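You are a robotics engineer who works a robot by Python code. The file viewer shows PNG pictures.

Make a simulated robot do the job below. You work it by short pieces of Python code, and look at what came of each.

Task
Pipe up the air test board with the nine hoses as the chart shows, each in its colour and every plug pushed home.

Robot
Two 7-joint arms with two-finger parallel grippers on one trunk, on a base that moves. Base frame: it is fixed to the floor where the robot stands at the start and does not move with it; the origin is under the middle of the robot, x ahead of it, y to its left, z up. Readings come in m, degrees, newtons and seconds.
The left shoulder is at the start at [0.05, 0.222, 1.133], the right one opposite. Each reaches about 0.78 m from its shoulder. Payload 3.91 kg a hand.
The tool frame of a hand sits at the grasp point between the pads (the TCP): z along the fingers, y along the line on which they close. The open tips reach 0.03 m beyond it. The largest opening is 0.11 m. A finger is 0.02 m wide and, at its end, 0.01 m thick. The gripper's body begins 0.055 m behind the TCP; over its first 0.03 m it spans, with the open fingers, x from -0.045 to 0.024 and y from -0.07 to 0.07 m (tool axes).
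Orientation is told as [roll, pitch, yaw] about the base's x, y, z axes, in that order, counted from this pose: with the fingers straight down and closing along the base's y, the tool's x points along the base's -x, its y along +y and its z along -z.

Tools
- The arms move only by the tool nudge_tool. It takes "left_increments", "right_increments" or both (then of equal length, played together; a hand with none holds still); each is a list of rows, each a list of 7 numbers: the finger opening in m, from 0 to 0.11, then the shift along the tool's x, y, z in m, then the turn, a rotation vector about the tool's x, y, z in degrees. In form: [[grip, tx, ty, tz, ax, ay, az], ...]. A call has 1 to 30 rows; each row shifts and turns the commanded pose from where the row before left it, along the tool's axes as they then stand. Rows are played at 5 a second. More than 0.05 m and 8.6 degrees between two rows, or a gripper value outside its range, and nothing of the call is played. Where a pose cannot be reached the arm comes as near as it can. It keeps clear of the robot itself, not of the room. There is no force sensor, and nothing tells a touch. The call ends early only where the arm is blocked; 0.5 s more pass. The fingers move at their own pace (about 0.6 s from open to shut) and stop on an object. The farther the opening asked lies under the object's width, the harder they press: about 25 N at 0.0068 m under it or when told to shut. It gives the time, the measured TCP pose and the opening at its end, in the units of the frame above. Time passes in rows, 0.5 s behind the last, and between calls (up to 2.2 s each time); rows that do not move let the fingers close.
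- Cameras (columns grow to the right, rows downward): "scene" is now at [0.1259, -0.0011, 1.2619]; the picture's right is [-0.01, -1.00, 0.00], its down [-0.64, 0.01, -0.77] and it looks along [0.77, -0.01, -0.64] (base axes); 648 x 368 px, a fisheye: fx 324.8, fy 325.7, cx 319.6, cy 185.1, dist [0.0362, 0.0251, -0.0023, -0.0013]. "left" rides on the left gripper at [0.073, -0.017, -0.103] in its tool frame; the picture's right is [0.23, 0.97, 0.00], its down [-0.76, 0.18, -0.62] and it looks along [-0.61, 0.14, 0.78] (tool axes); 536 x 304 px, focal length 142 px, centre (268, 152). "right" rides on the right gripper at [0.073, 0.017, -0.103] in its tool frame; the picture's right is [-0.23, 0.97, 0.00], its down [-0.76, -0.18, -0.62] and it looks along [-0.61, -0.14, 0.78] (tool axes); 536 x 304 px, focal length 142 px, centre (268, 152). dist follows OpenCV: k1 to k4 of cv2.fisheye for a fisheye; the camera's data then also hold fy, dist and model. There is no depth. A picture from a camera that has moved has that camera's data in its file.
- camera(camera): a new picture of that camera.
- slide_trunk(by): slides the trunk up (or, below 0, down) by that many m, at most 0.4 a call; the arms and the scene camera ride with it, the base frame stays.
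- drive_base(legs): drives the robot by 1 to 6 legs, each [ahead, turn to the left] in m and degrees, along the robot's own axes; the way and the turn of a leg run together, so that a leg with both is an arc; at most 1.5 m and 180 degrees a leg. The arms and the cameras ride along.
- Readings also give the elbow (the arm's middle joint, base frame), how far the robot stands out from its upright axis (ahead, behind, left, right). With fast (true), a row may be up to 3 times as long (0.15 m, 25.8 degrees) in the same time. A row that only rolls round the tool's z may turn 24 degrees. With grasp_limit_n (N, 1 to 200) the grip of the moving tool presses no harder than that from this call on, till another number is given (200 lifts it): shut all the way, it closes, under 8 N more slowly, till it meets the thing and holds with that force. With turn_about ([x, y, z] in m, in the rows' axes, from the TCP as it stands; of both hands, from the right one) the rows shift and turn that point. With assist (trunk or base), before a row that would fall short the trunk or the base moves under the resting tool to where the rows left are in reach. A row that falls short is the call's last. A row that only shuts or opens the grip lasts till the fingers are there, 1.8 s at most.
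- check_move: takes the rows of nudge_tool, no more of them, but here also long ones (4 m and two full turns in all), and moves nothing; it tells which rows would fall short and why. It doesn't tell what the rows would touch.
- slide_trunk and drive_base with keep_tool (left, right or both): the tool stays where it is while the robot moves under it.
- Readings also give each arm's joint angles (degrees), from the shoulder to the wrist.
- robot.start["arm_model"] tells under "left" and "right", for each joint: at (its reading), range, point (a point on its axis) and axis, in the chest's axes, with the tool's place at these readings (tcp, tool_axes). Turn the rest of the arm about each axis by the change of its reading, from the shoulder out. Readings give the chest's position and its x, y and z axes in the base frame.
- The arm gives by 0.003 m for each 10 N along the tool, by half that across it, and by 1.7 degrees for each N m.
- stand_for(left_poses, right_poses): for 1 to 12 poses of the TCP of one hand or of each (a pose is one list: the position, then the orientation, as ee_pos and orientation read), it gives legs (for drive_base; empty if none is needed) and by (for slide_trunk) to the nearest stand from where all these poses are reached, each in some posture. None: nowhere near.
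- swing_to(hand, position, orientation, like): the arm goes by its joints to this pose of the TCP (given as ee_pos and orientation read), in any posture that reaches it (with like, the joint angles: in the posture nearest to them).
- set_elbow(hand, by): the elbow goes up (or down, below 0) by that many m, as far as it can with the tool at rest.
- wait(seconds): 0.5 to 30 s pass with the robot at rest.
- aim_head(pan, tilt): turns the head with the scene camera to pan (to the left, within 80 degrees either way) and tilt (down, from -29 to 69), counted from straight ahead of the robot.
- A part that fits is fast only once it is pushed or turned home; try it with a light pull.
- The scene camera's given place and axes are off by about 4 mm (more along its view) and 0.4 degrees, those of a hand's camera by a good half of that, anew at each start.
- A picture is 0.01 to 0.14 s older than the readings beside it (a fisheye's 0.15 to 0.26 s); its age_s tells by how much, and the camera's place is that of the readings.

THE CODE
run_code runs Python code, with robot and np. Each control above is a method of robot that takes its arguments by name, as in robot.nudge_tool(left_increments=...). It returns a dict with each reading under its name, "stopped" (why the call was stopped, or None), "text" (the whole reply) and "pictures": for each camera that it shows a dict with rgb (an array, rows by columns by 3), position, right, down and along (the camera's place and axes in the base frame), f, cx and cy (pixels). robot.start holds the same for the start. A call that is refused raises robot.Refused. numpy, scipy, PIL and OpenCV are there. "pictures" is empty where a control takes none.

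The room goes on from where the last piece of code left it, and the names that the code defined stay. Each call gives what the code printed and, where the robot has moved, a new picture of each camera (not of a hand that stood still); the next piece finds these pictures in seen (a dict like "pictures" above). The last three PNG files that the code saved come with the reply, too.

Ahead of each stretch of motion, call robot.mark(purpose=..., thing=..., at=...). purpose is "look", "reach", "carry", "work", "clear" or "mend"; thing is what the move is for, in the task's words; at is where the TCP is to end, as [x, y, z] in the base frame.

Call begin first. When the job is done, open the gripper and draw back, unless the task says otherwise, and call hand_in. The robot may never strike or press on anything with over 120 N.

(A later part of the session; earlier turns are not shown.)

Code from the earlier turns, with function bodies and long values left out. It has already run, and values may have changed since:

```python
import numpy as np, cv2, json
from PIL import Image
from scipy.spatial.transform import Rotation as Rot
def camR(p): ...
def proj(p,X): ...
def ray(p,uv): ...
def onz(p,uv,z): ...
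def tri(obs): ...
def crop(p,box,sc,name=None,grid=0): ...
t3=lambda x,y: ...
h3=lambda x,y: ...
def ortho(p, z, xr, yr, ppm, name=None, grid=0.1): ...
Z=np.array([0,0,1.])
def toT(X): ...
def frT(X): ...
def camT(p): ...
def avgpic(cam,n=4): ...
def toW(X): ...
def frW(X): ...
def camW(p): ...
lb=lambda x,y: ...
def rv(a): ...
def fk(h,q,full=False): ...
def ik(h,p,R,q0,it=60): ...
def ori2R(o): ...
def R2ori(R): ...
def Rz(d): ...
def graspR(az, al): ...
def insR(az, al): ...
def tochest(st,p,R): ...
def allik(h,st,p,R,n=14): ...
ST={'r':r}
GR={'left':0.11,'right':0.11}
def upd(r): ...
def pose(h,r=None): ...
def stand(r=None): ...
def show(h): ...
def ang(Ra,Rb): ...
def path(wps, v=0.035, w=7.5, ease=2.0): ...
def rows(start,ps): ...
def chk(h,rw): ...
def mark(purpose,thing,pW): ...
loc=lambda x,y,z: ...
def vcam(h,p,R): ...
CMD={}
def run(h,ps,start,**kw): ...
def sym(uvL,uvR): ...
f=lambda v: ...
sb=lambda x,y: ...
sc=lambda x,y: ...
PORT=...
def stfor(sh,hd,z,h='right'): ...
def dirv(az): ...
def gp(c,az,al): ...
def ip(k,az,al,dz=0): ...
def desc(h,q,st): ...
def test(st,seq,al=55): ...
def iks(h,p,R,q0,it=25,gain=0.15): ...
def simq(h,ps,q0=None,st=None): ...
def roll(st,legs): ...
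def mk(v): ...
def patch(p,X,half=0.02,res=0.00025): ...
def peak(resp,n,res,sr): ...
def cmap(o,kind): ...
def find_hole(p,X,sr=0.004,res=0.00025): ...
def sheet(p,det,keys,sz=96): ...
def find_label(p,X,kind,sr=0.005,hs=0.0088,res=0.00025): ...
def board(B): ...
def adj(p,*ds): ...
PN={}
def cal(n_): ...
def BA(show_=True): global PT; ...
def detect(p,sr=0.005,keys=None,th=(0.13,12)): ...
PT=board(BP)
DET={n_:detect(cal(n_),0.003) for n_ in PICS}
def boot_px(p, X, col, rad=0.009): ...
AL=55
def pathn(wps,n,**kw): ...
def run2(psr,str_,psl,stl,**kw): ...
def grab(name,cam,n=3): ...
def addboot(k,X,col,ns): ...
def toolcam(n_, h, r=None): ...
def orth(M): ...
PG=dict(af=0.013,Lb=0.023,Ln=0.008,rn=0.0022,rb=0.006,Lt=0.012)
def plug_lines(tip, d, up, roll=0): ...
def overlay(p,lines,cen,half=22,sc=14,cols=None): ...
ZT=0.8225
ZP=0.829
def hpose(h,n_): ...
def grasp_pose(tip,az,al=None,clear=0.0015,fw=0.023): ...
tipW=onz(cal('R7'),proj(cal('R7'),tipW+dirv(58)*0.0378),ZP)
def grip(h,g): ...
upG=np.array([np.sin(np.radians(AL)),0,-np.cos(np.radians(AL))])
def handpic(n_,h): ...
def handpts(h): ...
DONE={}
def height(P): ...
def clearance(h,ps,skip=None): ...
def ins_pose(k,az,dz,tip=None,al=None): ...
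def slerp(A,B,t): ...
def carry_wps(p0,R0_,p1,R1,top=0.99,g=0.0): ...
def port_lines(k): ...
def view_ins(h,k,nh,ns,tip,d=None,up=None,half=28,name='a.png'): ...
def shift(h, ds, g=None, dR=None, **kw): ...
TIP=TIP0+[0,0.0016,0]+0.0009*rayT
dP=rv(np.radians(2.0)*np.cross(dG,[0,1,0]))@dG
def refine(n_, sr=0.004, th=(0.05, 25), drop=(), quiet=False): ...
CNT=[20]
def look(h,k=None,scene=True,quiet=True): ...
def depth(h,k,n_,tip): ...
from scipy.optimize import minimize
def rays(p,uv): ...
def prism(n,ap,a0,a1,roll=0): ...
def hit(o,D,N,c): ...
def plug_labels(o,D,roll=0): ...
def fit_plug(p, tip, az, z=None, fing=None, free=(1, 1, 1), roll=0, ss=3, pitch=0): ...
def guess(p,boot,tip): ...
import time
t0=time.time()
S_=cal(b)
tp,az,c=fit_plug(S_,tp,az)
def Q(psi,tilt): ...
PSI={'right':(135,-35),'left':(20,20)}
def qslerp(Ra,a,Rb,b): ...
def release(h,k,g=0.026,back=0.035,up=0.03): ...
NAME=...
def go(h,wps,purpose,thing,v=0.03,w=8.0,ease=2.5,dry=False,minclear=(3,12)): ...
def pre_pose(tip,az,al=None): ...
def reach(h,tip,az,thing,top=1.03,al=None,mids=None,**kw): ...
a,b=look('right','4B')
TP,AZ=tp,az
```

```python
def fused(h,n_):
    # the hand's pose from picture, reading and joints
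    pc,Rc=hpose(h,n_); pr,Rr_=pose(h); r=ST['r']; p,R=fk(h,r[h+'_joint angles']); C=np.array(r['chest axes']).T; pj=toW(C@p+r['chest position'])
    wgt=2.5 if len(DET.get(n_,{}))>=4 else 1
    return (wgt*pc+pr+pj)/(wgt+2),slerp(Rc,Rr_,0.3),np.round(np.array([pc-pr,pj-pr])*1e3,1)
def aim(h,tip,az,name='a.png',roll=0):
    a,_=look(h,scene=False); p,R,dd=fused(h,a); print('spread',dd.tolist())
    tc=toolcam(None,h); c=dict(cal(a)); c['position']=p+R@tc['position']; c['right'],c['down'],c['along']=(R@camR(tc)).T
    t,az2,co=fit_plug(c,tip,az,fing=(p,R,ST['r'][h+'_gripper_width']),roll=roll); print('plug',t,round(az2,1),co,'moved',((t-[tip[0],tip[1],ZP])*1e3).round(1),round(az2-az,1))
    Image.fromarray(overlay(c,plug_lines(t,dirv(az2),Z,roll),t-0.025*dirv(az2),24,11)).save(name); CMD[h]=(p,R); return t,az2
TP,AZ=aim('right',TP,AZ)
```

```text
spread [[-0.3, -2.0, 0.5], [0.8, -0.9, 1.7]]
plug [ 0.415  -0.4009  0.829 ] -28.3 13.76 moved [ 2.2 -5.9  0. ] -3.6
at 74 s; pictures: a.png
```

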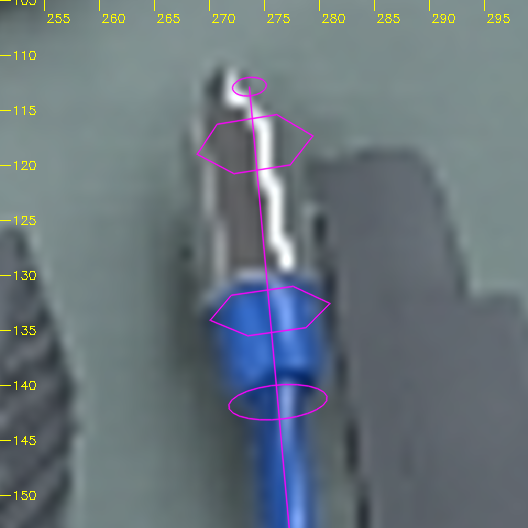

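```python
def plug_labels(o,D,roll=0):
    a0=PG['Ln']; a1=a0+PG['Lb']; a2=a1+PG['Lt']
    N,c=prism(12,PG['af']/2,a0,a1,roll); c[1:12:2]=PG['af']/2/np.cos(np.pi/6)-0.00035
    parts=[((N,c),np.arange(14)+20),(prism(8,0.0024,0.0004,a0),np.array([9,10,10,10,10,11,11,11,9,9])),
           (prism(10,0.006,a1,a2),np.array([12,12,13,13,13,13,14,14,14,12,12,15])),(prism(6,0.003,a2,a2+0.012),np.full(8,16))]
    T=np.full(len(D),np.inf); Lb=np.zeros(len(D),int)
    for (N,c),lab in parts:
        t,f=hit(o,D,N,c); m=t<T; T[m]=t[m]; Lb[m]=lab[f[m]]
    return Lb,T
def fit_plug(p,tip,az,z=None,fing=None,ss=3,wide=True,roll=None):
    z=ZP if z is None else z; tip=np.array([tip[0],tip[1],z]); d=dirv(az); s_=np.cross(Z,d)
    cs=proj(p,np.array([tip+a*d+b*s_+c*Z for a in(0.008,-0.053) for b in(-0.014,0.014) for c in(-0.006,0.007)])); x0,y0=np.floor(cs.min(0)).astype(int).clip(0); x1,y1=np.ceil(cs.max(0)).astype(int)
    img=p['rgb'][y0:y1,x0:x1].astype(float); H,W_=img.shape[:2]
    uu,vv=np.meshgrid(x0+(np.arange(W_*ss)+.5)/ss-.5,y0+(np.arange(H*ss)+.5)/ss-.5); D=rays(p,np.stack([uu,vv],-1)); o=np.array(p['position'])
    m=np.zeros((H,W_),np.uint8); cv2.fillConvexPoly(m,cv2.convexHull((cs-[x0,y0]).round().astype(np.int32)),1); m=m>0
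    if fing is not None:
        fp,fR,w=fing; oo=fR.T@(o-fp); DD=D@fR; Tf=np.full(len(D),np.inf)
        for sg in(1,-1):
            N=np.array([[1,0,0],[-1,0,0],[0,sg,0],[0,-sg,0],[0,0,1],[0,0,-1.]]); Tf=np.minimum(Tf,hit(oo,DD,N,np.array([0.011,0.011,w/2+0.02,-(w/2-0.0003),0.031,0.06]))[0])
        m&=cv2.resize(np.isfinite(Tf).reshape(H*ss,W_*ss).astype(np.float32),(W_,H),interpolation=cv2.INTER_AREA)<0.2
    gx,gy=np.meshgrid(np.linspace(-1,1,W_),np.linspace(-1,1,H)); Y=img[m]; Y=np.c_[Y.mean(1)*0.6,(Y[:,0]-Y[:,1]),(Y[:,2]-Y[:,1])]
    def un(x): a=az+x[2]*3; return tip-0.028*d+x[0]*1e-3*d+x[1]*1e-3*s_+0.028*dirv(a),a,x[3]*10
    def cost(x):
        t,a,ro=un(x); dd=dirv(a); Rp=np.array([dd,np.cross(Z,dd),Z]).T; Lb,_=plug_labels(Rp.T@(o-t),D@Rp,ro); Lb=Lb.reshape(H*ss,W_*ss); A=[]; ls=np.unique(Lb)
        for l in ls: A.append(cv2.GaussianBlur(cv2.resize((Lb==l).astype(np.float32),(W_,H),interpolation=cv2.INTER_AREA),(0,0),0.5))
        bg=A[0]; A+=[bg*gx,bg*gy,bg*cv2.GaussianBlur(1-bg,(0,0),3)]; A=np.stack([a_[m] for a_ in A],1); G=A.T@A; B=A.T@Y
        met=np.r_[(ls>=20)|((ls>0)&(ls<12)),[False]*3]
        e=np.c_[A@np.linalg.solve(G+0.02*np.eye(len(G)),B[:,0]),A@np.linalg.solve(G+np.diag(0.02+met*30.),B[:,1:])]-Y; return np.mean(np.sqrt((e**2).sum(1)+25))
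    x=[0,0,0,0 if roll is None else roll/10]
    if wide:
        x=min(([a,b,0,0] for a in(-6,-3,0,3,6) for b in(-6,-3,0,3,6)),key=cost)
        x=min(([x[0]+a,x[1]+b,c,ro] for a in(-1,1) for b in(-1,1) for c in(-1.7,0,1.7) for ro in(-1.5,0,1.5,3)),key=cost)
    for k in range(2):
        s=minimize(cost,x,method='Nelder-Mead',options=dict(initial_simplex=np.r_[[x],x+np.eye(4)*(1.1 if k==0 else -0.7)],xatol=0.08,fatol=0.005,maxfev=90)); x=s.x
    t,a,ro=un(s.x); return t,a,round(s.fun,2),ro
ROLL={}
def aim(h,tip,az,name='a.png'):
    a,_=look(h,scene=False); p,R,dd=fused(h,a); print('spread',dd.tolist())
    tc=toolcam(None,h); c=dict(cal(a)); c['position']=p+R@tc['position']; c['right'],c['down'],c['along']=(R@camR(tc)).T
    t,az2,co,ro=fit_plug(c,tip,az,fing=(p,R,ST['r'][h+'_gripper_width']))
    if np.linalg.norm(t[:2]-tip[:2])>0.004: t,az2,co,ro=fit_plug(c,t,az2,fing=(p,R,ST['r'][h+'_gripper_width']))
    print('plug',t,round(az2,1),co,'roll',round(ro),'moved',((t-[tip[0],tip[1],ZP])*1e3).round(1),round(az2-az,1)); ROLL[h]=ro
    Image.fromarray(overlay(c,plug_lines(t,dirv(az2),Z,-ro),t-0.025*dirv(az2),24,11)).save(name); CMD[h]=(p,R); return t,az2
TP,AZ=aim('right',TP,AZ)
```

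```text
spread [[-0.3, -2.0, 0.5], [0.8, -0.9, 1.7]]
plug [ 0.4175 -0.3985  0.829 ] -24.4 9.81 roll 4 moved [2.5 2.4 0. ] 4.0
at 74 s; pictures: a.png
```

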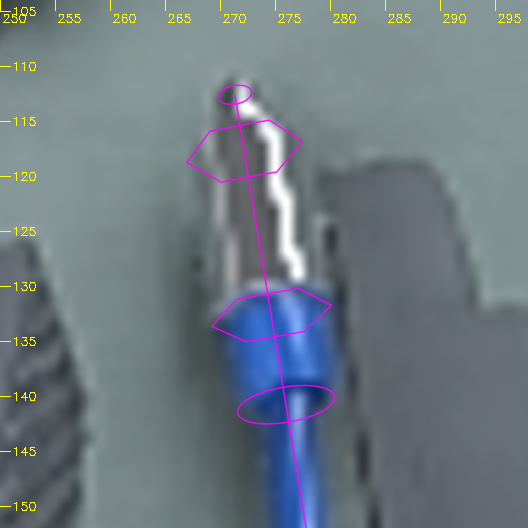

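```python
INH={}
def take(h,tip,az,thing,al=None,name='a.png',clear=0.0012,R=None):
    p0,R0_=CMD[h]; gP,gR=grasp_pose(tip,az,al,clear); gR=gR if R is None else R
    wps=[(p0,R0_,0.026),(gP+[0,0,0.012]-0.005*dirv(az),gR,0.026),(gP,gR,0.026)]; ps=path(wps,v=0.013,ease=2); ps+=[ps[-1],(gP,gR,0.0)]
    mark('reach',thing,gP); run(h,ps,wps[0]); PSI[h]=(PSI[h][0]+(az-PSI[h][0]+180)%360-180,al or AL)
    inhand(h,name,al)
def inhand(h,name='a.png',al=None):
    a,_=look(h,scene=False); p,R,dd=fused(h,a); print('spread',dd.tolist(),'corner above table mm',round(((p+R@[-0.01,0,0.03])[2]-ZT)*1e3,1))
    tc=toolcam(None,h); c=dict(cal(a)); c['position']=p+R@tc['position']; c['right'],c['down'],c['along']=(R@camR(tc)).T
    az=np.degrees(np.arctan2(R[1,2],R[0,2])); t0=p+R@[-0.01,0.0005,0.03]+0.023*dirv(az)
    t,az2,co,ro=fit_plug(c,t0,az,fing=(p,R,ST['r'][h+'_gripper_width']),wide=False)
    INH[h]=dict(tip=R.T@(t-p),d=R.T@dirv(az2),up=R.T@Z,roll=ro,pic=a); print('in hand',(INH[h]['tip']*1e3).round(1),INH[h]['d'].round(3),'roll',round(ro),co,'px',proj(c,t).round(1))
    Image.fromarray(overlay(c,plug_lines(t,dirv(az2),Z,-ro),t-0.025*dirv(az2),24,11)).save(name)
take('right',TP,AZ,'blue hose, second plug')
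print((TIP*1e3).round(1))
```

```text
>> right joints allow a turn about the tool's z of: [60.0, -300.0]
rows 8 err mm [-1.2 -1.5  0.2] deg [ 0.02  0.32 -0.04]
right p [ 0.3781 -0.3827  0.8493] z [ 0.743 -0.338 -0.578] x [ 0.527 -0.237  0.816] w 0.0139 q [94.4, 39.2, -130.9, 92.2, -144.2, 74.8, 126.1] elb [ 0.156 -0.531  1.135] t 76.0
no marks
spread [[0.8, -1.0, -0.1], [-2.5, -0.6, 0.8]] corner above table mm 1.6
in hand [ 7.9  0.3 46.9] [0.576 0.    0.817] roll 3 8.59 px [266.5 117.8]
[ 6.9  1.5 46.8]
at 76 s; pictures: scene, right, a.png
```

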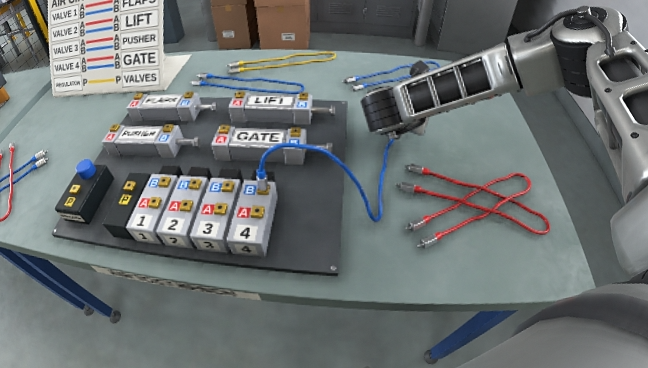

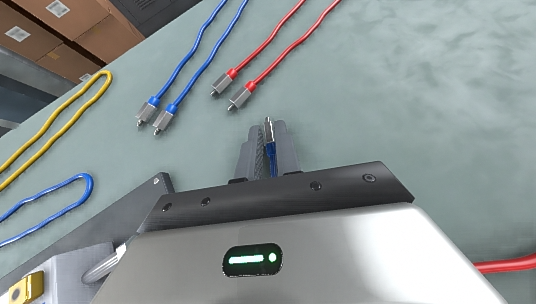

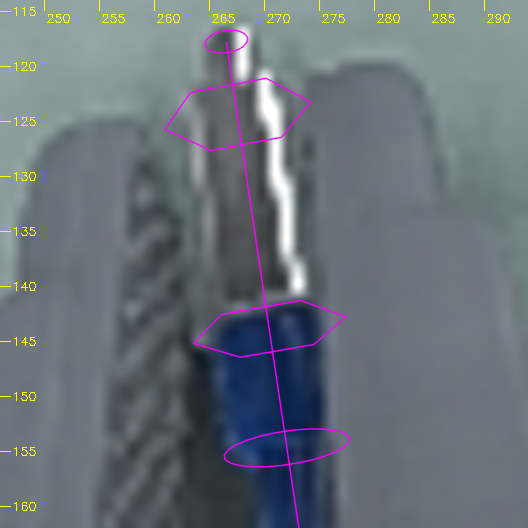

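```python
def upright(h,az):
    # tool pose that stands the held plug upright, fingers toward az
    R=insR(az,PSI[h][1] if PSI[h][1]>0 else 90+PSI[h][1]); d=R@INH[h]['d']; return rv(np.cross(d,-Z))@R
def carry(h,k,az,thing,top=1.0,mids=None,hov=0.007,turn=0,**kw):
    p0,R0_=CMD[h]; R1=upright(h,az); p1=PT['h'+k]+[0,0,hov]-R1@INH[h]['tip']; al=PSI[h][1] if PSI[h][1]>0 else 90+PSI[h][1]
    b=(az+180+turn,al-90); f=qslerp(R0_,PSI[h],R1,b); L=lambda t,z: np.r_[(p0+(p1-p0)*t)[:2],z]
    mids=mids or [(L(0.03,p0[2]+0.05),0.06),(L(0.55,top),0.58),(L(0.97,p1[2]+0.035),0.97)]
    wps=[(p0,R0_,0.)]+[(np.array(m,float),f(t),0.) for m,t in mids]+[(p1,R1,0.)]
    kw.setdefault('v',0.026); ok=go(h,wps,'carry',thing+' to '+NAME[k],ease=3,**kw)
    if ok: PSI[h]=b; return hover(h,k)
def hover(h,k,name='a.png',half=20):
    a,b=look(h,None,quiet=True); print('marks',list(DET.get(a,{}))); I=INH[h]; p,R=hpose(h,a); CMD[h]=(p,R)
    L=plug_lines(p+R@I['tip'],R@I['d'],R@I['up'],-I['roll'])+port_lines(k); cols=[(255,0,255)]*5+[(0,255,0)]*3; cen=PT['h'+k]+[0,0,0.022]
    Image.fromarray(np.hstack([overlay(cal(a),L,cen,27,10,cols),overlay(cal(a),[],cen,27,10),overlay(cal(b),L,cen,27,10,cols)])).save(name)
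    e=p+R@I['tip']-PT['h'+k]; hd=DET.get(a,{}).get('h'+k)
    print('tip-hole mm',(e*1e3).round(1),'axis',(R@I['d']).round(3),'hole px resid',None if hd is None else (hd[0]-proj(cal(a),PT['h'+k])).round(2)); return e
E=carry('right','GB',-60,'blue hose')
```

```text
rows 24 clear [ 5 25] [0 0]
sim end [  94.    1. -108.   59. -100.  104.  -42.] max err 0.0002
>> right joints allow a turn about the tool's z of: [210.0, -130.0]
rows 24 err mm [-2.7  0.5  2.2] deg [ 0.01 -0.02 -0.15]
right p [ 0.2585 -0.1566  0.9322] z [ 0.287 -0.5   -0.817] x [-0.407  0.709 -0.576] w 0.0139 q [100.2, -1.0, -119.3, 60.3, -88.4, 97.4, -40.0] elb [ 0.127 -0.328  1.178] t 81.3
marks ['lGB', 'hLB', 'lLB']
tip-hole mm [-1.9 -1.4  9. ] axis [-0.    -0.003 -1.   ] hole px resid None
at 82 s; pictures: scene, right, a.png
```

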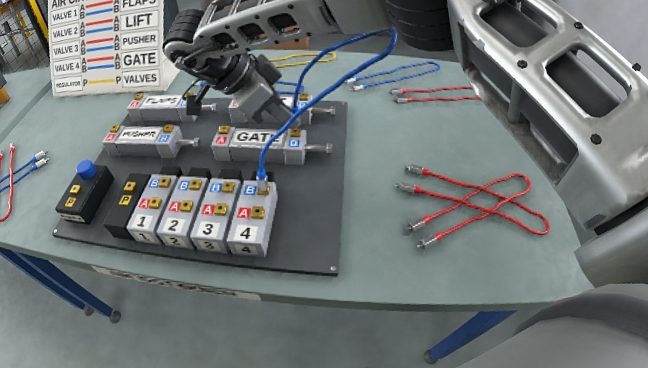

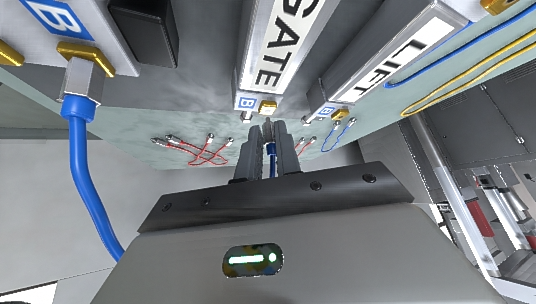

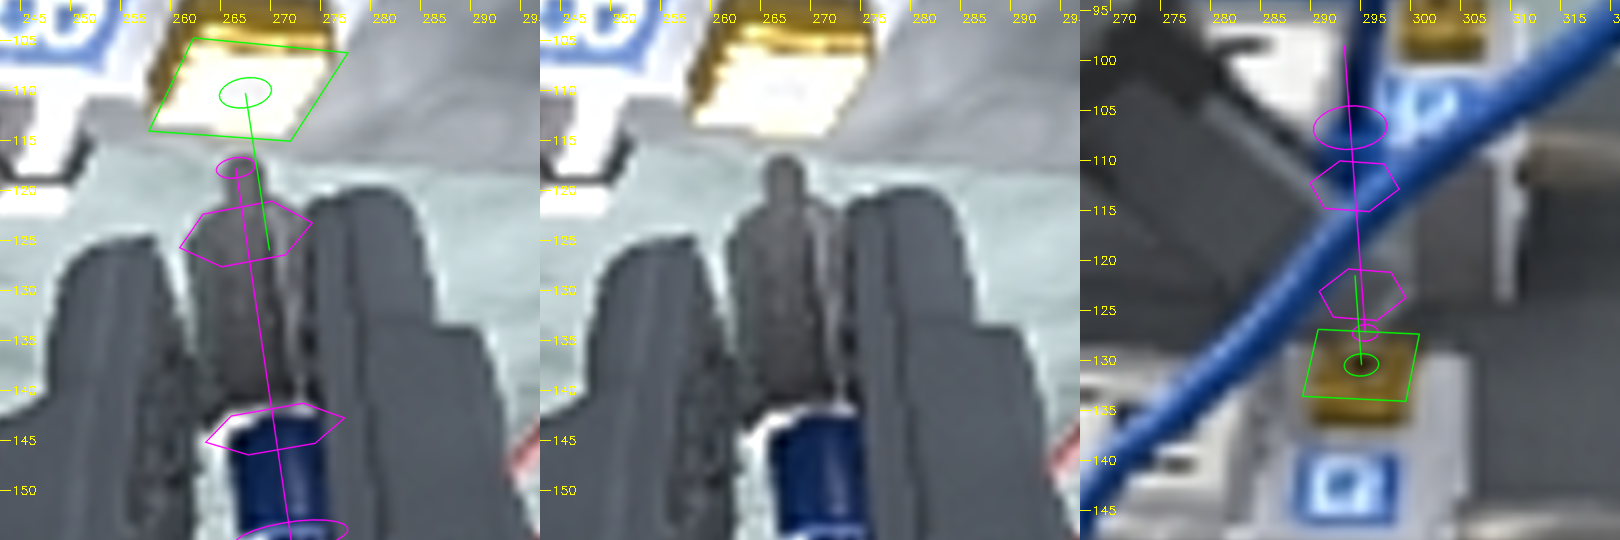

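```python
def settip(h,u,v=None):
    # puts the held plug's tip on the pixel where the hand camera shows it, at the same distance
    tc=toolcam(None,h); I=INH[h]; uv=proj(tc,I['tip']); uv=np.array([u,uv[1] if v is None else v]); I['tip']=tc['position']+ray(tc,uv)*np.linalg.norm(I['tip']-tc['position'])
def start_in(h,k,thing,to=-0.006,off=(0,0),name='a.png'):
    p,R=CMD[h]; e=p+R@INH[h]['tip']-PT['h'+k]-[off[0],off[1],0]; print('correct',(e*1e3).round(1)); z0=e[2]
    zs=[z0-(z0-0.002)*0.35,z0-(z0-0.002)*0.75,0.0015]+list(np.linspace(0.0015,to,4)[1:]); fr=[0.6,1,1,1,1,1]
    mark('work',thing+' plug into '+NAME[k],p+[-e[0],-e[1],to-z0])
    shift(h,[[-e[0]*f,-e[1]*f,z-z0] for f,z in zip(fr,zs)]); return inview(h,k,name)
def inview(h,k,name='a.png'):
    a,b=look(h,k); I=INH[h]; p,R=hpose(h,a); e=depth(h,k,a,I['tip'])
    L=plug_lines(p+R@I['tip'],R@I['d'],R@I['up'],-I['roll'])+port_lines(k); cols=[(255,0,255)]*5+[(0,255,0)]*3; cen=PT['h'+k]+[0,0,0.012]
    Image.fromarray(np.hstack([overlay(cal(a),L,cen,21,11,cols),overlay(cal(a),[],cen,21,11)])).save(name); return e
def home(h,k,thing,lag=0.0062,name='a.png'):
    p,R=CMD[h]; z0=(p+R@INH[h]['tip']-PT['h'+k])[2]; dz=-0.0083-lag-z0; n=max(2,int(np.ceil(-dz/0.003)))
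    mark('work',thing+' plug home in '+NAME[k]+', then a light pull',p+[0,0,dz+lag])
    shift(h,[[0,0,dz*(i+1)/n] for i in range(n)]+[[0,0,dz]]*2+[[0,0,dz+x] for x in(0.0035,0.007,lag+0.0035)]); return inview(h,k,name)
settip('right',267.4)
E=start_in('right','GB','blue hose')
```

```text
correct [-1.  -1.1  9.1]
>> right joints allow a turn about the tool's z of: [210.0, -130.0]
rows 6 err mm [-0.1  0.7  3.5] deg [ 0.03 -0.2  -0.24]
right p [ 0.2603 -0.1566  0.9203] z [ 0.288 -0.503 -0.815] x [-0.403  0.708 -0.579] w 0.0139 q [98.7, -1.8, -120.0, 58.8, -89.2, 96.6, -40.0] elb [ 0.126 -0.324  1.168] t 82.9
tip-hole [ 0.6  0.1 -1.6] lag [0.4 0.2 4.4]
at 83 s; pictures: scene, right, a.png
```

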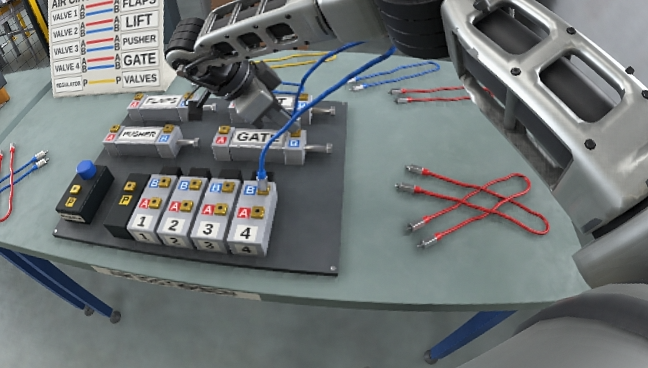

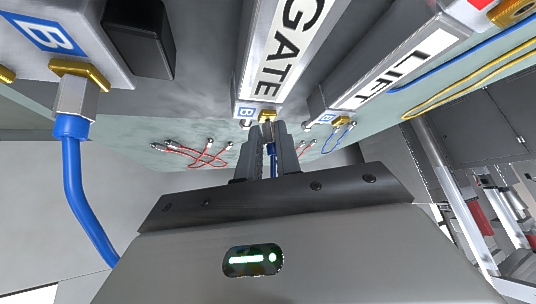

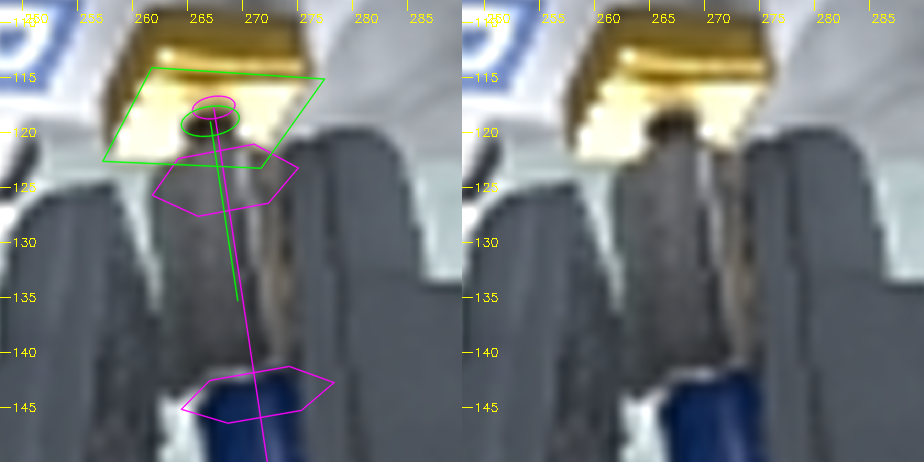

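```python
E=home('right','GB','blue hose')
```

```text
>> right joints allow a turn about the tool's z of: [210.0, -130.0]
rows 8 err mm [-0.2  0.6 -2.6] deg [ 0.17  0.35 -0.32]
right p [ 0.2602 -0.1566  0.9154] z [ 0.279 -0.501 -0.819] x [-0.408  0.71  -0.574] w 0.0139 q [98.2, -1.7, -120.0, 58.5, -89.2, 96.2, -40.2] elb [ 0.127 -0.321  1.164] t 84.8
tip-hole [ 0.9 -0.6 -7.3] lag [ 1.3 -0.7 -2.4]
at 85 s; pictures: scene, right, a.png
```

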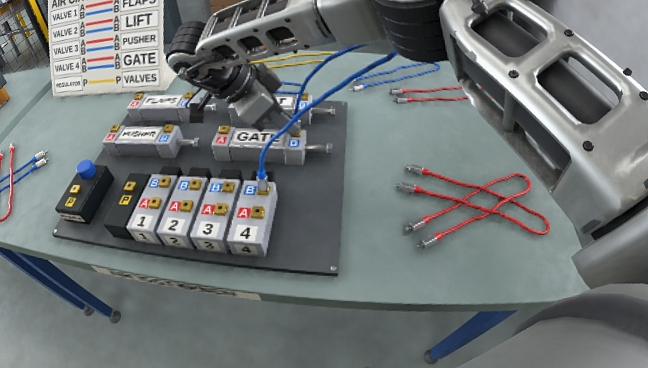

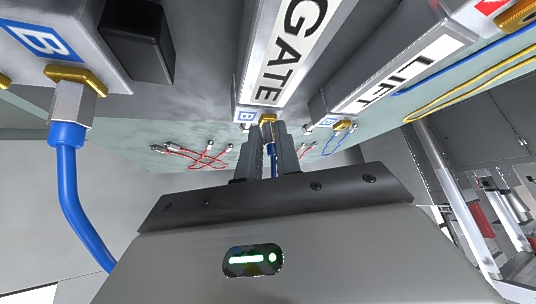

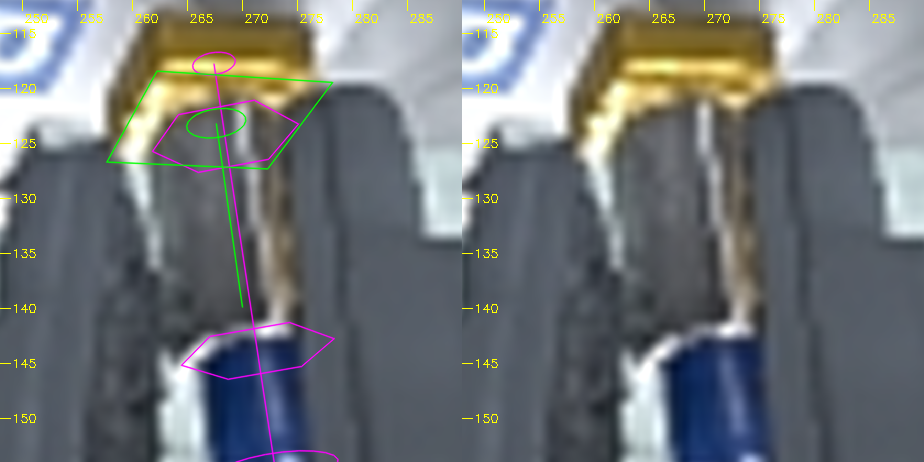

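```python
a='R%d'%CNT[0]; c=cal(a); print(list(DET[a]),(PN[a][:3]*1e3).round(1))
def seated_lines(k,R,gap=0.0,roll=0):
    X=PT['h'+k]; up=R@upG; up=up-Z*(up@Z); return plug_lines(X+[0,0,-PG['Ln']+gap],-Z,up/np.linalg.norm(up),roll)[1:4]+port_lines(k)[:1]
p,R=hpose('right',a)
t1=overlay(c,seated_lines('4B',insR(-45,55)),PT['h4B']+[0,0,0.017],45,6,[(255,0,255)]*3+[(0,255,0)])
t2=overlay(c,seated_lines('GB',R),PT['hGB']+[0,0,0.008],18,15,[(255,0,255)]*3+[(0,255,0)])
t3=overlay(cal('R22'),seated_lines('4B',insR(-45,55)),PT['h4B']+[0,0,0.008],18,15,[(255,0,255)]*3+[(0,255,0)])
Image.fromarray(np.hstack([t1,t2,t3])).save('a.png')
```

```text
['lGB', 'hLB', 'lLB'] [-0.1 -0.6 -0.3]
at 85 s; pictures: a.png
```

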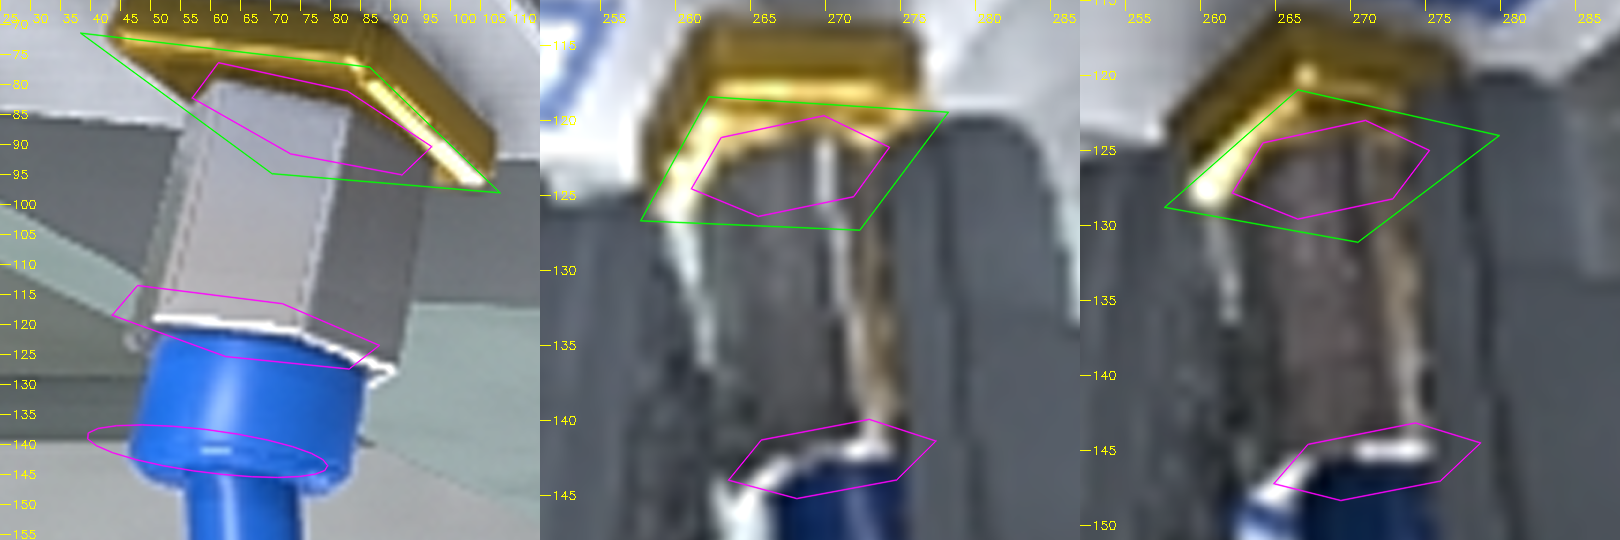

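```python
mark('work','light pull on the blue plug in GATE B',CMD['right'][0]+[0,0,-0.002])
r=shift('right',[[0,0,0.0017],[0,0,0.0033]]); E=inview('right','GB')
```

```text
>> right joints allow a turn about the tool's z of: [210.0, -130.0]
rows 2 err mm [ 1.  -1.3 -1.2] deg [ 0.43  0.31 -0.11]
right p [ 0.2614 -0.1586  0.9201] z [ 0.282 -0.496 -0.821] x [-0.41   0.711 -0.571] w 0.0139 q [98.7, -1.2, -119.7, 59.3, -89.0, 96.2, -40.2] elb [ 0.126 -0.323  1.17 ] t 85.7
tip-hole [ 1.2 -0.9 -4.5] lag [ 1.6 -1.2 -2.8]
at 86 s; pictures: scene, right, a.png
```

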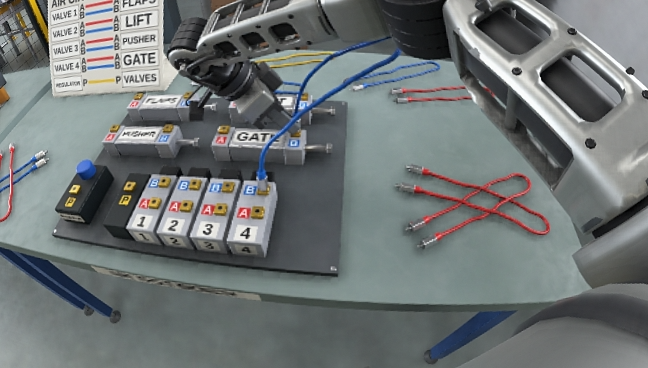

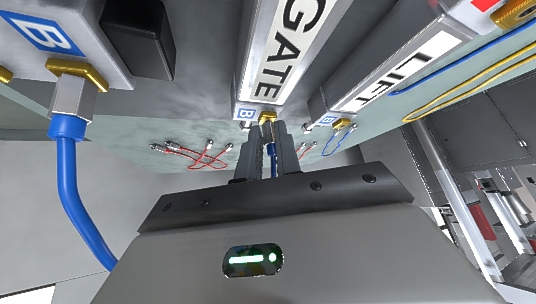

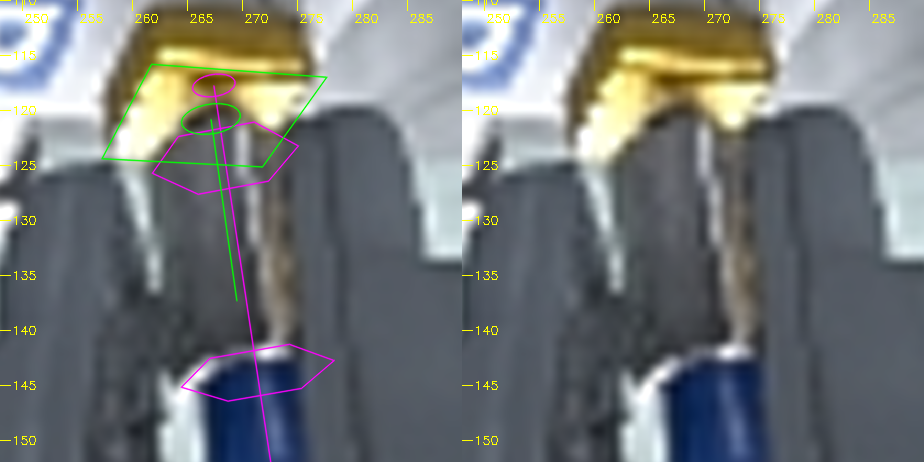

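```python
def zcmd(h,k): p,R=CMD[h]; return (p+R@INH[h]['tip']-PT['h'+k])[2]
def toz(h,k,z,xy=(0,0),step=0.003):
    dz=z-zcmd(h,k); n=max(2,int(np.ceil(abs(dz)/step))); return shift(h,[np.array([xy[0],xy[1],dz])*(i+1)/n for i in range(n)])
mark('mend','blue hose plug home in GATE B',CMD['right'][0]+[0,0,-0.007])
toz('right','GB',-0.0145,(0.0007,-0.0004)); E=inview('right','GB','a.png')
toz('right','GB',-0.0168); E=inview('right','GB','b.png')
```

```text
>> right joints allow a turn about the tool's z of: [210.0, -130.0]
rows 5 err mm [ 2.3  0.1 10. ] deg [-0.63 -0.67 -0.58]
right p [ 0.2634 -0.1575  0.9183] z [ 0.292 -0.514 -0.807] x [-0.394  0.704 -0.591] w 0.0141 q [97.9, -2.3, -120.2, 57.1, -89.7, 96.9, -40.5] elb [ 0.124 -0.321  1.161] t 87.0
tip-hole [ 3.3 -1.8 -4.2] lag [ 2.3 -0.7 10. ]
>> right joints allow a turn about the tool's z of: [210.0, -130.0]
rows 2 err mm [ 1.8  0.5 10.3] deg [-0.71 -0.72 -0.58]
right p [ 0.2629 -0.1571  0.9163] z [ 0.292 -0.515 -0.806] x [-0.394  0.703 -0.592] w 0.0141 q [97.7, -2.5, -120.4, 57.0, -89.8, 96.8, -40.4] elb [ 0.125 -0.317  1.162] t 87.6
tip-hole [ 3.4 -2.2 -5.9] lag [ 2.4 -1.1 10.5]
at 88 s; pictures: scene, a.png, b.png
```

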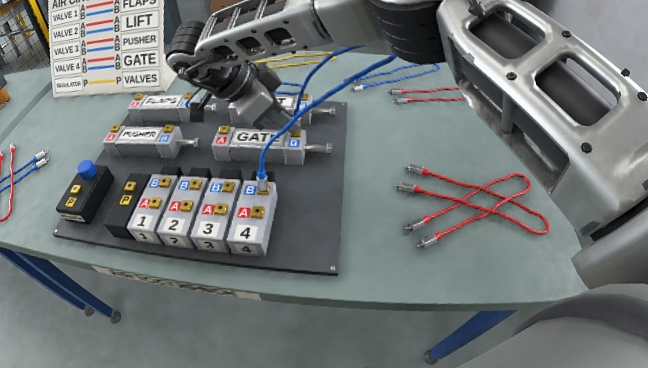

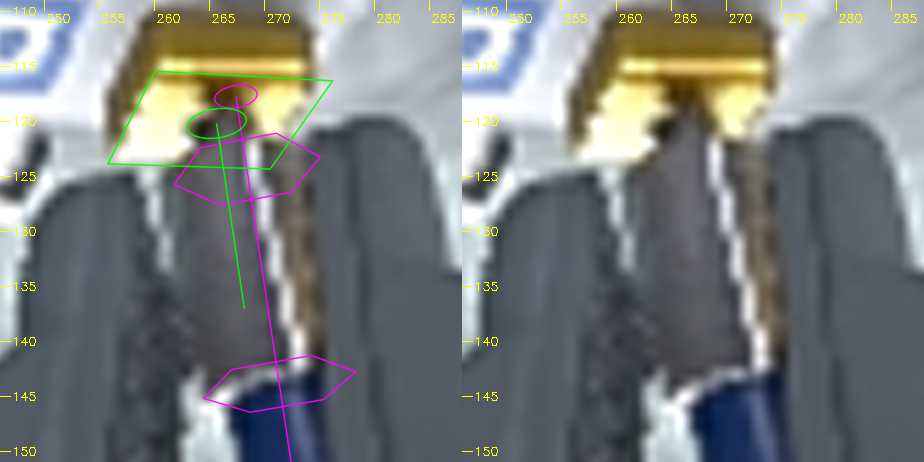

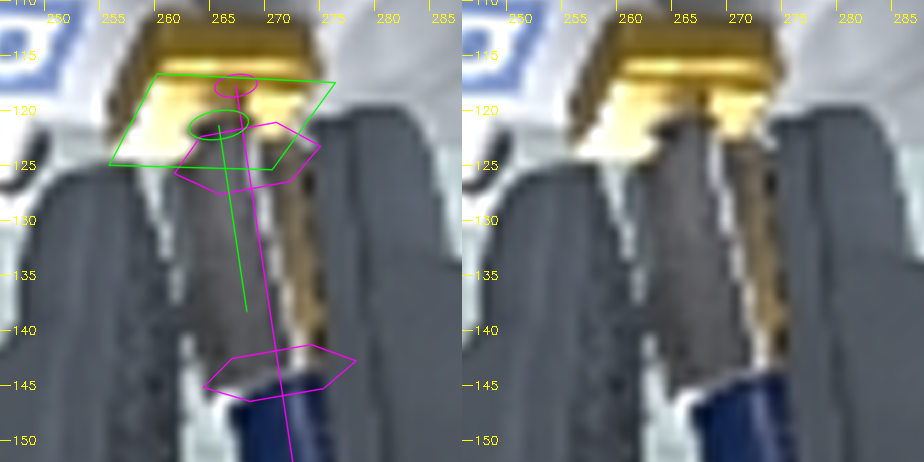

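```python
mark('mend','blue hose plug, lift clear of GATE B',CMD['right'][0]+[0,0,0.022])
toz('right','GB',0.005,(-0.0007,0.0004),step=0.005)
E=hover('right','GB')
b='S%d'%CNT[0]; crop(cal(b),(265,85,325,145),12,'b.png',5);
```

```text
>> right joints allow a turn about the tool's z of: [210.0, -130.0]
rows 5 err mm [ 2.9 -0.2 -0.8] deg [ 0.16 -0.03 -0.19]
right p [ 0.2632 -0.1575  0.927 ] z [ 0.286 -0.5   -0.817] x [-0.405  0.709 -0.576] w 0.014 q [99.4, -1.4, -119.4, 58.7, -89.0, 97.1, -40.8] elb [ 0.126 -0.322  1.171] t 89.6
marks ['lGB', 'hLB', 'lLB']
tip-hole mm [ 2.7 -0.   5.5] axis [-0.     0.001 -1.   ] hole px resid None
at 90 s; pictures: scene, right, a.png, b.png
```

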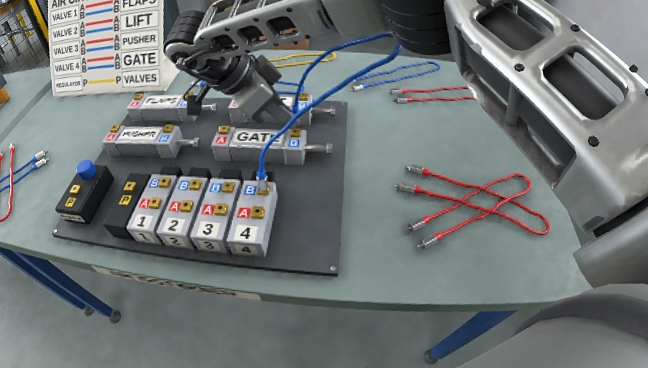

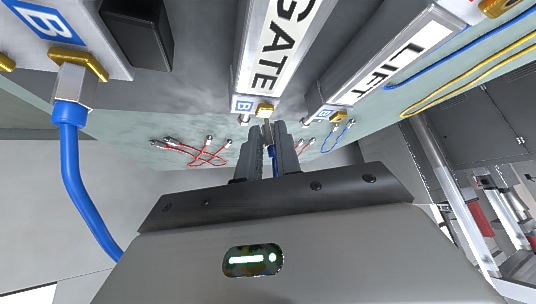

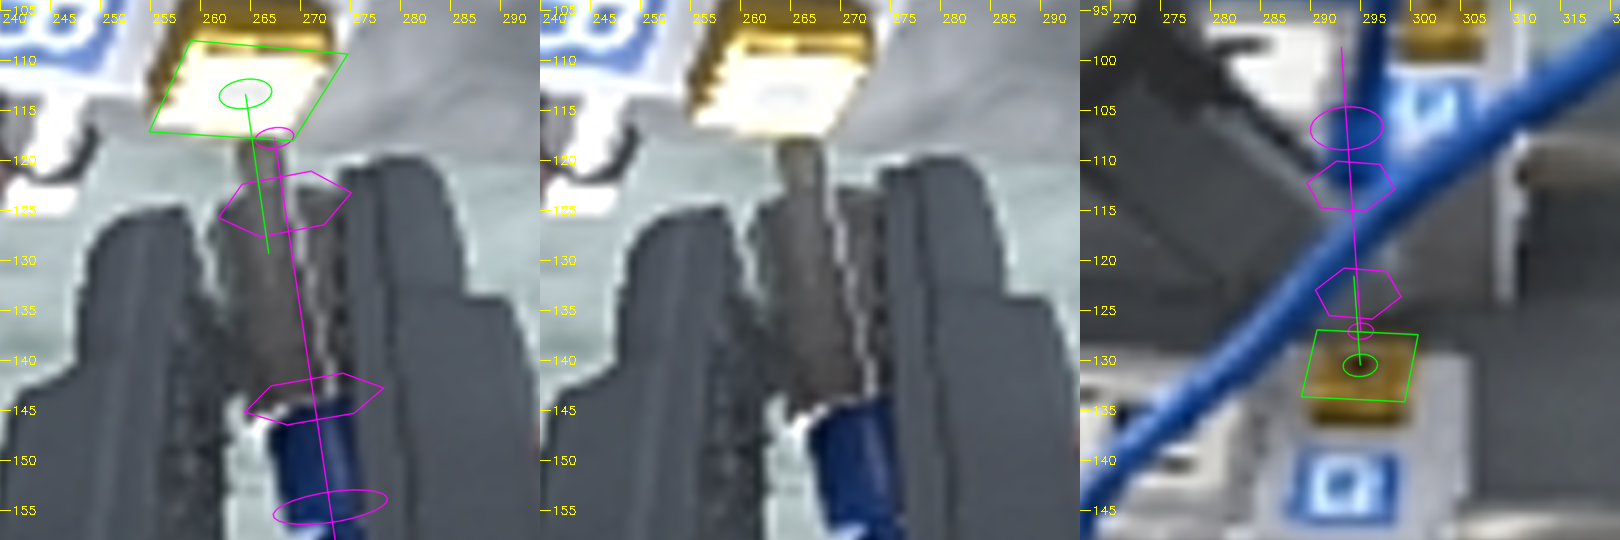

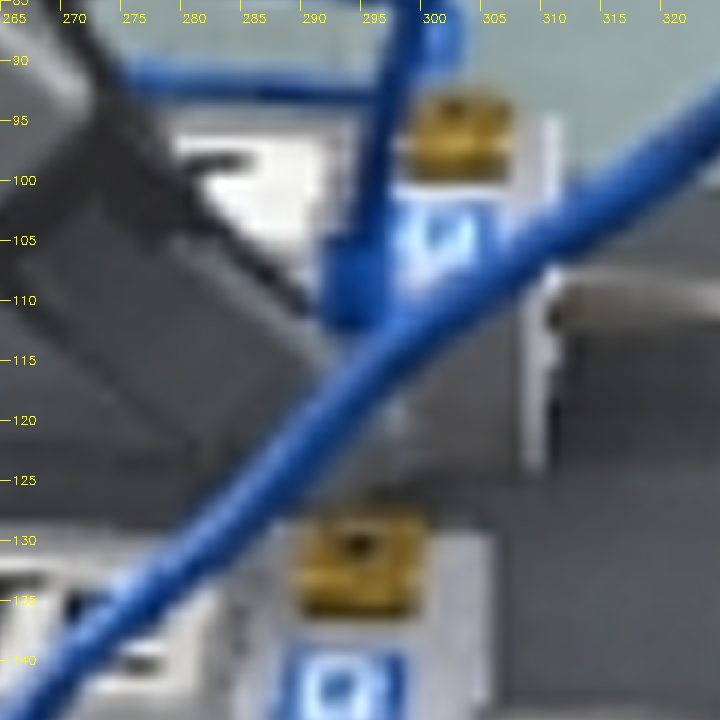

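```python
I=INH['right']; I0=dict(I)
I['tip']=I['tip']-0.0024*I['d']+0.0020*I['up']; print(proj(toolcam(None,'right'),I['tip'])); settip('right',266.0)
d=I['d']+np.radians(4.5)*I['up']+np.radians(-3.5)*np.array([0,1,0]); I['d']=d/np.linalg.norm(d); I['roll']=-10
def place_tip(h,k,z,R1=None,n=3,off=(0,0)):
    p0,R0_=CMD[h]; I=INH[h]; R1=rv(np.cross(R0_@I['d'],-Z))@R0_ if R1 is None else R1; t0=p0+R0_@I['tip']; t1=PT['h'+k]+[off[0],off[1],z]; ps=[]
    for i in range(n): f=(i+1)/n; R=slerp(R0_,R1,f); ps.append((t0+(t1-t0)*f-R@I['tip'],R,0.))
    return run(h,ps,(p0,R0_))
mark('mend','blue hose plug over GATE B',CMD['right'][0]+[0,0,-0.004])
place_tip('right','GB',0.002); E=hover('right','GB')
```

```text
[267.3485 118.7749]
>> right joints allow a turn about the tool's z of: [210.0, -130.0]
rows 3 err mm [-0.9  2.4 -1.2] deg [-0.09 -0.07 -0.07]
right p [ 0.2583 -0.1547  0.9198] z [ 0.359 -0.531 -0.767] x [-0.35   0.685 -0.639] w 0.0144 q [99.1, -3.2, -121.8, 61.0, -91.9, 97.1, -35.5] elb [ 0.122 -0.316  1.168] t 90.6
marks ['hGB', 'lGB', 'hLB', 'lLB']
tip-hole mm [-0.6  0.7  1.1] axis [ 0.001 -0.001 -1.   ] hole px resid [-0.01  0.17]
at 91 s; pictures: scene, right, a.png
```

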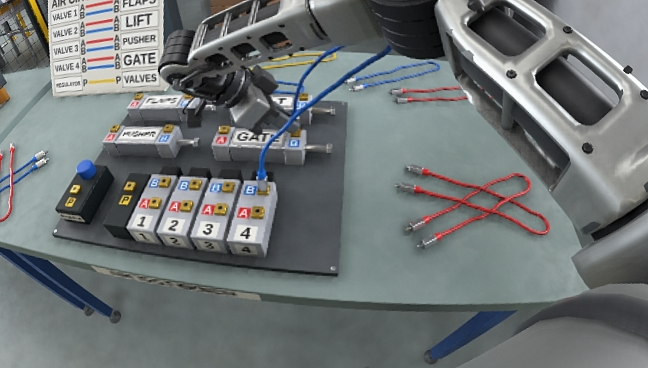

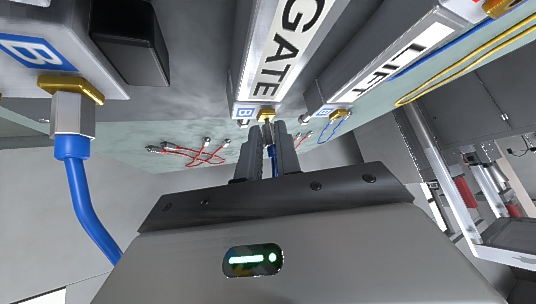

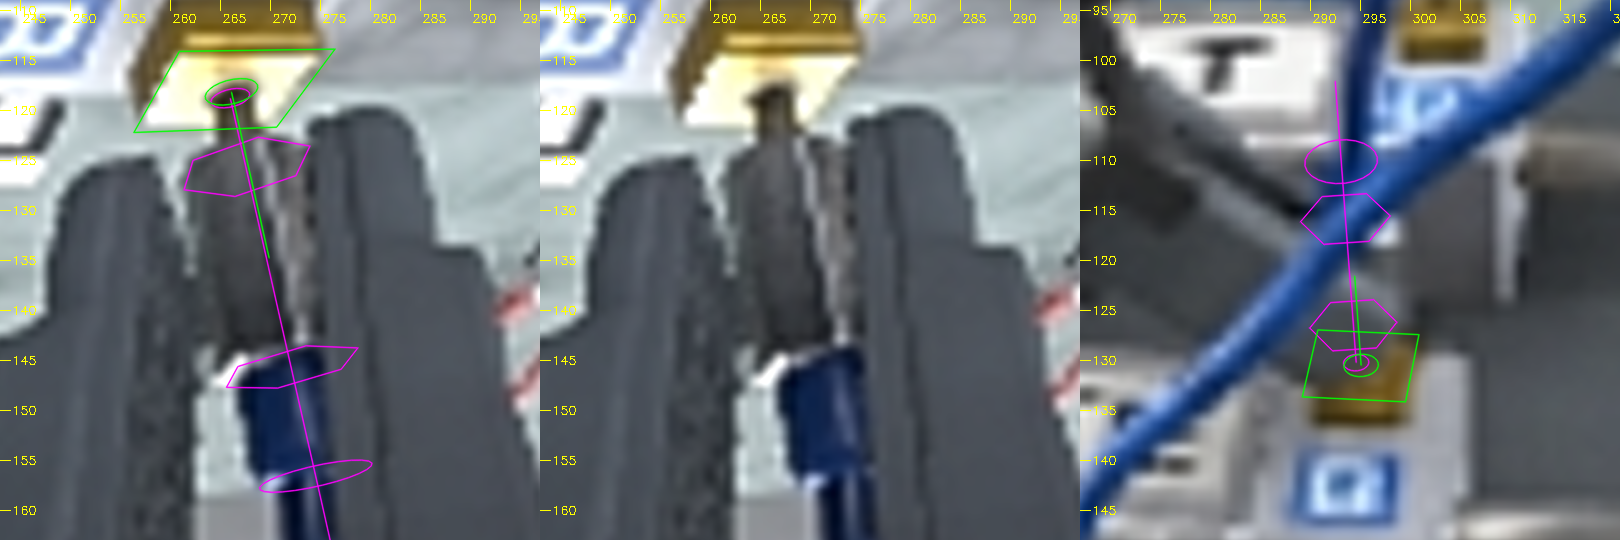

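```python
mark('mend','blue hose plug home in GATE B',CMD['right'][0]+[0,0,-0.009])
shift('right',[[0.0005,-0.0006,-0.001],[0.0005,-0.0006,-0.004],[0.0005,-0.0006,-0.0065],[0.0005,-0.0006,-0.0085]]); E=inview('right','GB','a.png')
if E[2]<-2.5:
    toz('right','GB',-0.0125); E=inview('right','GB','b.png')
    if E[2]<-6.5: toz('right','GB',-0.0155); E=inview('right','GB','c.png')
```

```text
>> right joints allow a turn about the tool's z of: [210.0, -130.0]
rows 4 err mm [-1.   0.5  4.4] deg [-0.14 -0.39 -0.08]
right p [ 0.2578 -0.1565  0.916 ] z [ 0.366 -0.532 -0.763] x [-0.347  0.683 -0.643] w 0.0143 q [98.5, -3.4, -122.1, 60.7, -92.3, 97.0, -35.2] elb [ 0.123 -0.317  1.165] t 91.8
tip-hole [-0.4 -0.2 -2.5] lag [-0.5 -0.2  4.7]
>> right joints allow a turn about the tool's z of: [210.0, -130.0]
rows 2 err mm [-1.2  0.6  3.7] deg [-0.3  -0.73  0.01]
right p [ 0.2576 -0.1564  0.9102] z [ 0.372 -0.534 -0.76 ] x [-0.344  0.68  -0.647] w 0.0143 q [98.0, -3.5, -122.4, 60.7, -92.7, 96.7, -34.7] elb [ 0.122 -0.314  1.162] t 92.4
tip-hole [-0.7 -0.6 -6.8] lag [-1.  -0.5  5.5]
>> right joints allow a turn about the tool's z of: [210.0, -130.0]
rows 2 err mm [-1.4  0.7  6.6] deg [-0.34 -0.66 -0.36]
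right p [ 0.2575 -0.1563  0.9101] z [ 0.367 -0.537 -0.76 ] x [-0.341  0.682 -0.647] w 0.0143 q [98.0, -3.6, -122.5, 60.6, -92.7, 96.7, -34.7] elb [ 0.122 -0.314  1.162] t 93.0
tip-hole [-0.4 -1.  -7.4] lag [-0.8 -0.9  7.9]
at 93 s; pictures: scene, right, a.png, b.png, c.png
```

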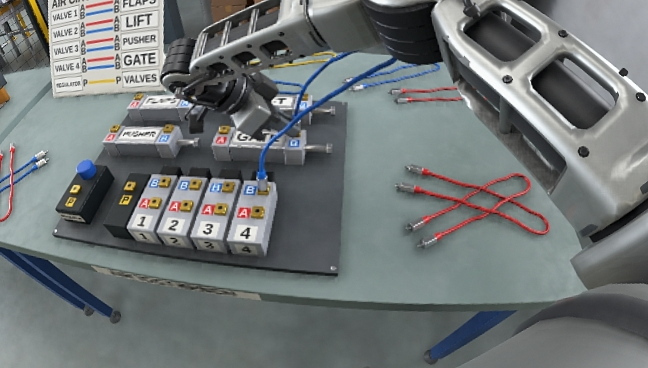

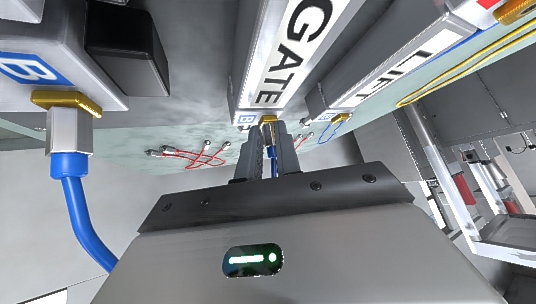

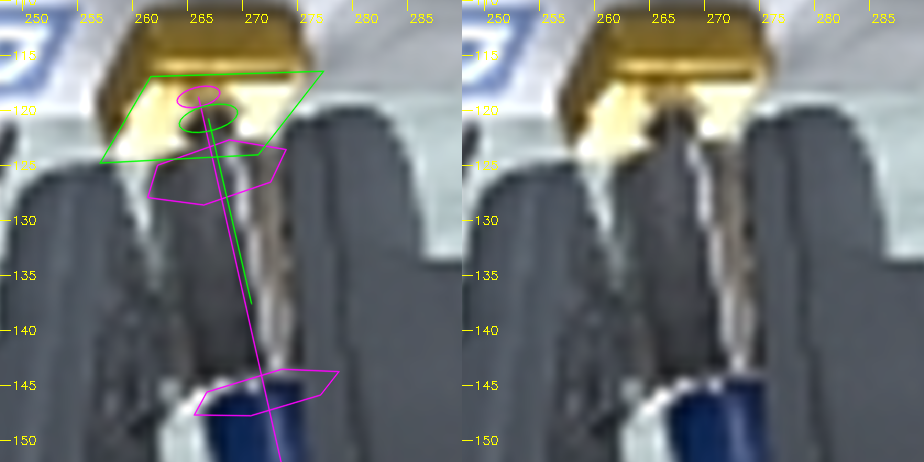

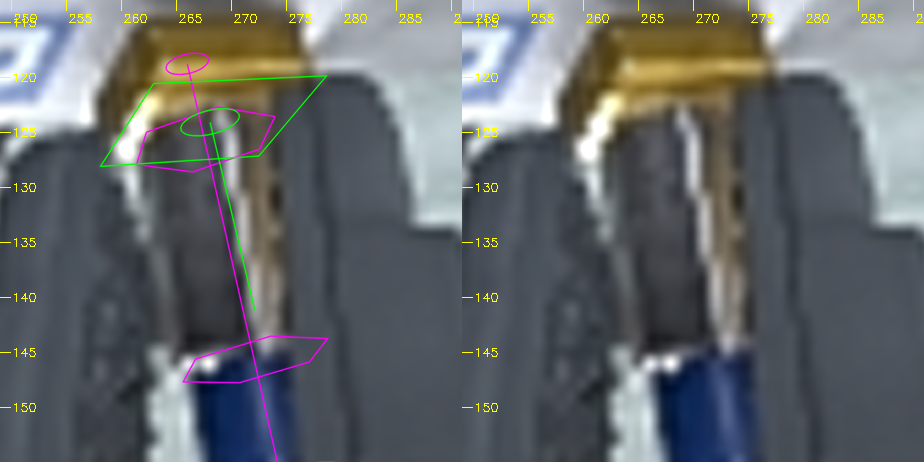

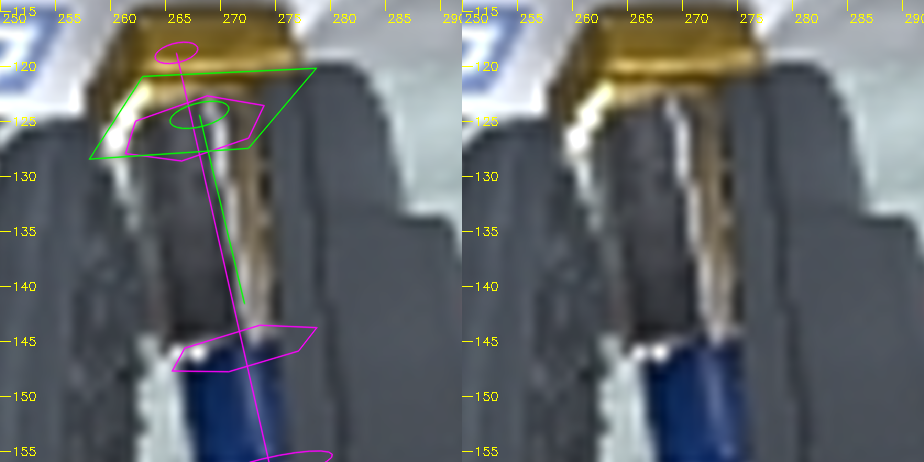

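```python
toz('right','GB',-0.0178,step=0.0012); E=inview('right','GB','a.png')
```

```text
>> right joints allow a turn about the tool's z of: [210.0, -130.0]
rows 2 err mm [-1.4  1.2  8.3] deg [-0.45 -0.89 -0.33]
right p [ 0.2574 -0.1558  0.9095] z [ 0.371 -0.538 -0.757] x [-0.339  0.681 -0.649] w 0.0143 q [97.7, -3.8, -122.6, 60.3, -92.9, 96.6, -34.7] elb [ 0.124 -0.316  1.162] t 93.9
tip-hole [-0.4  0.3 -8.2] lag [-0.8  0.6  9.2]
at 94 s; pictures: scene, a.png
```

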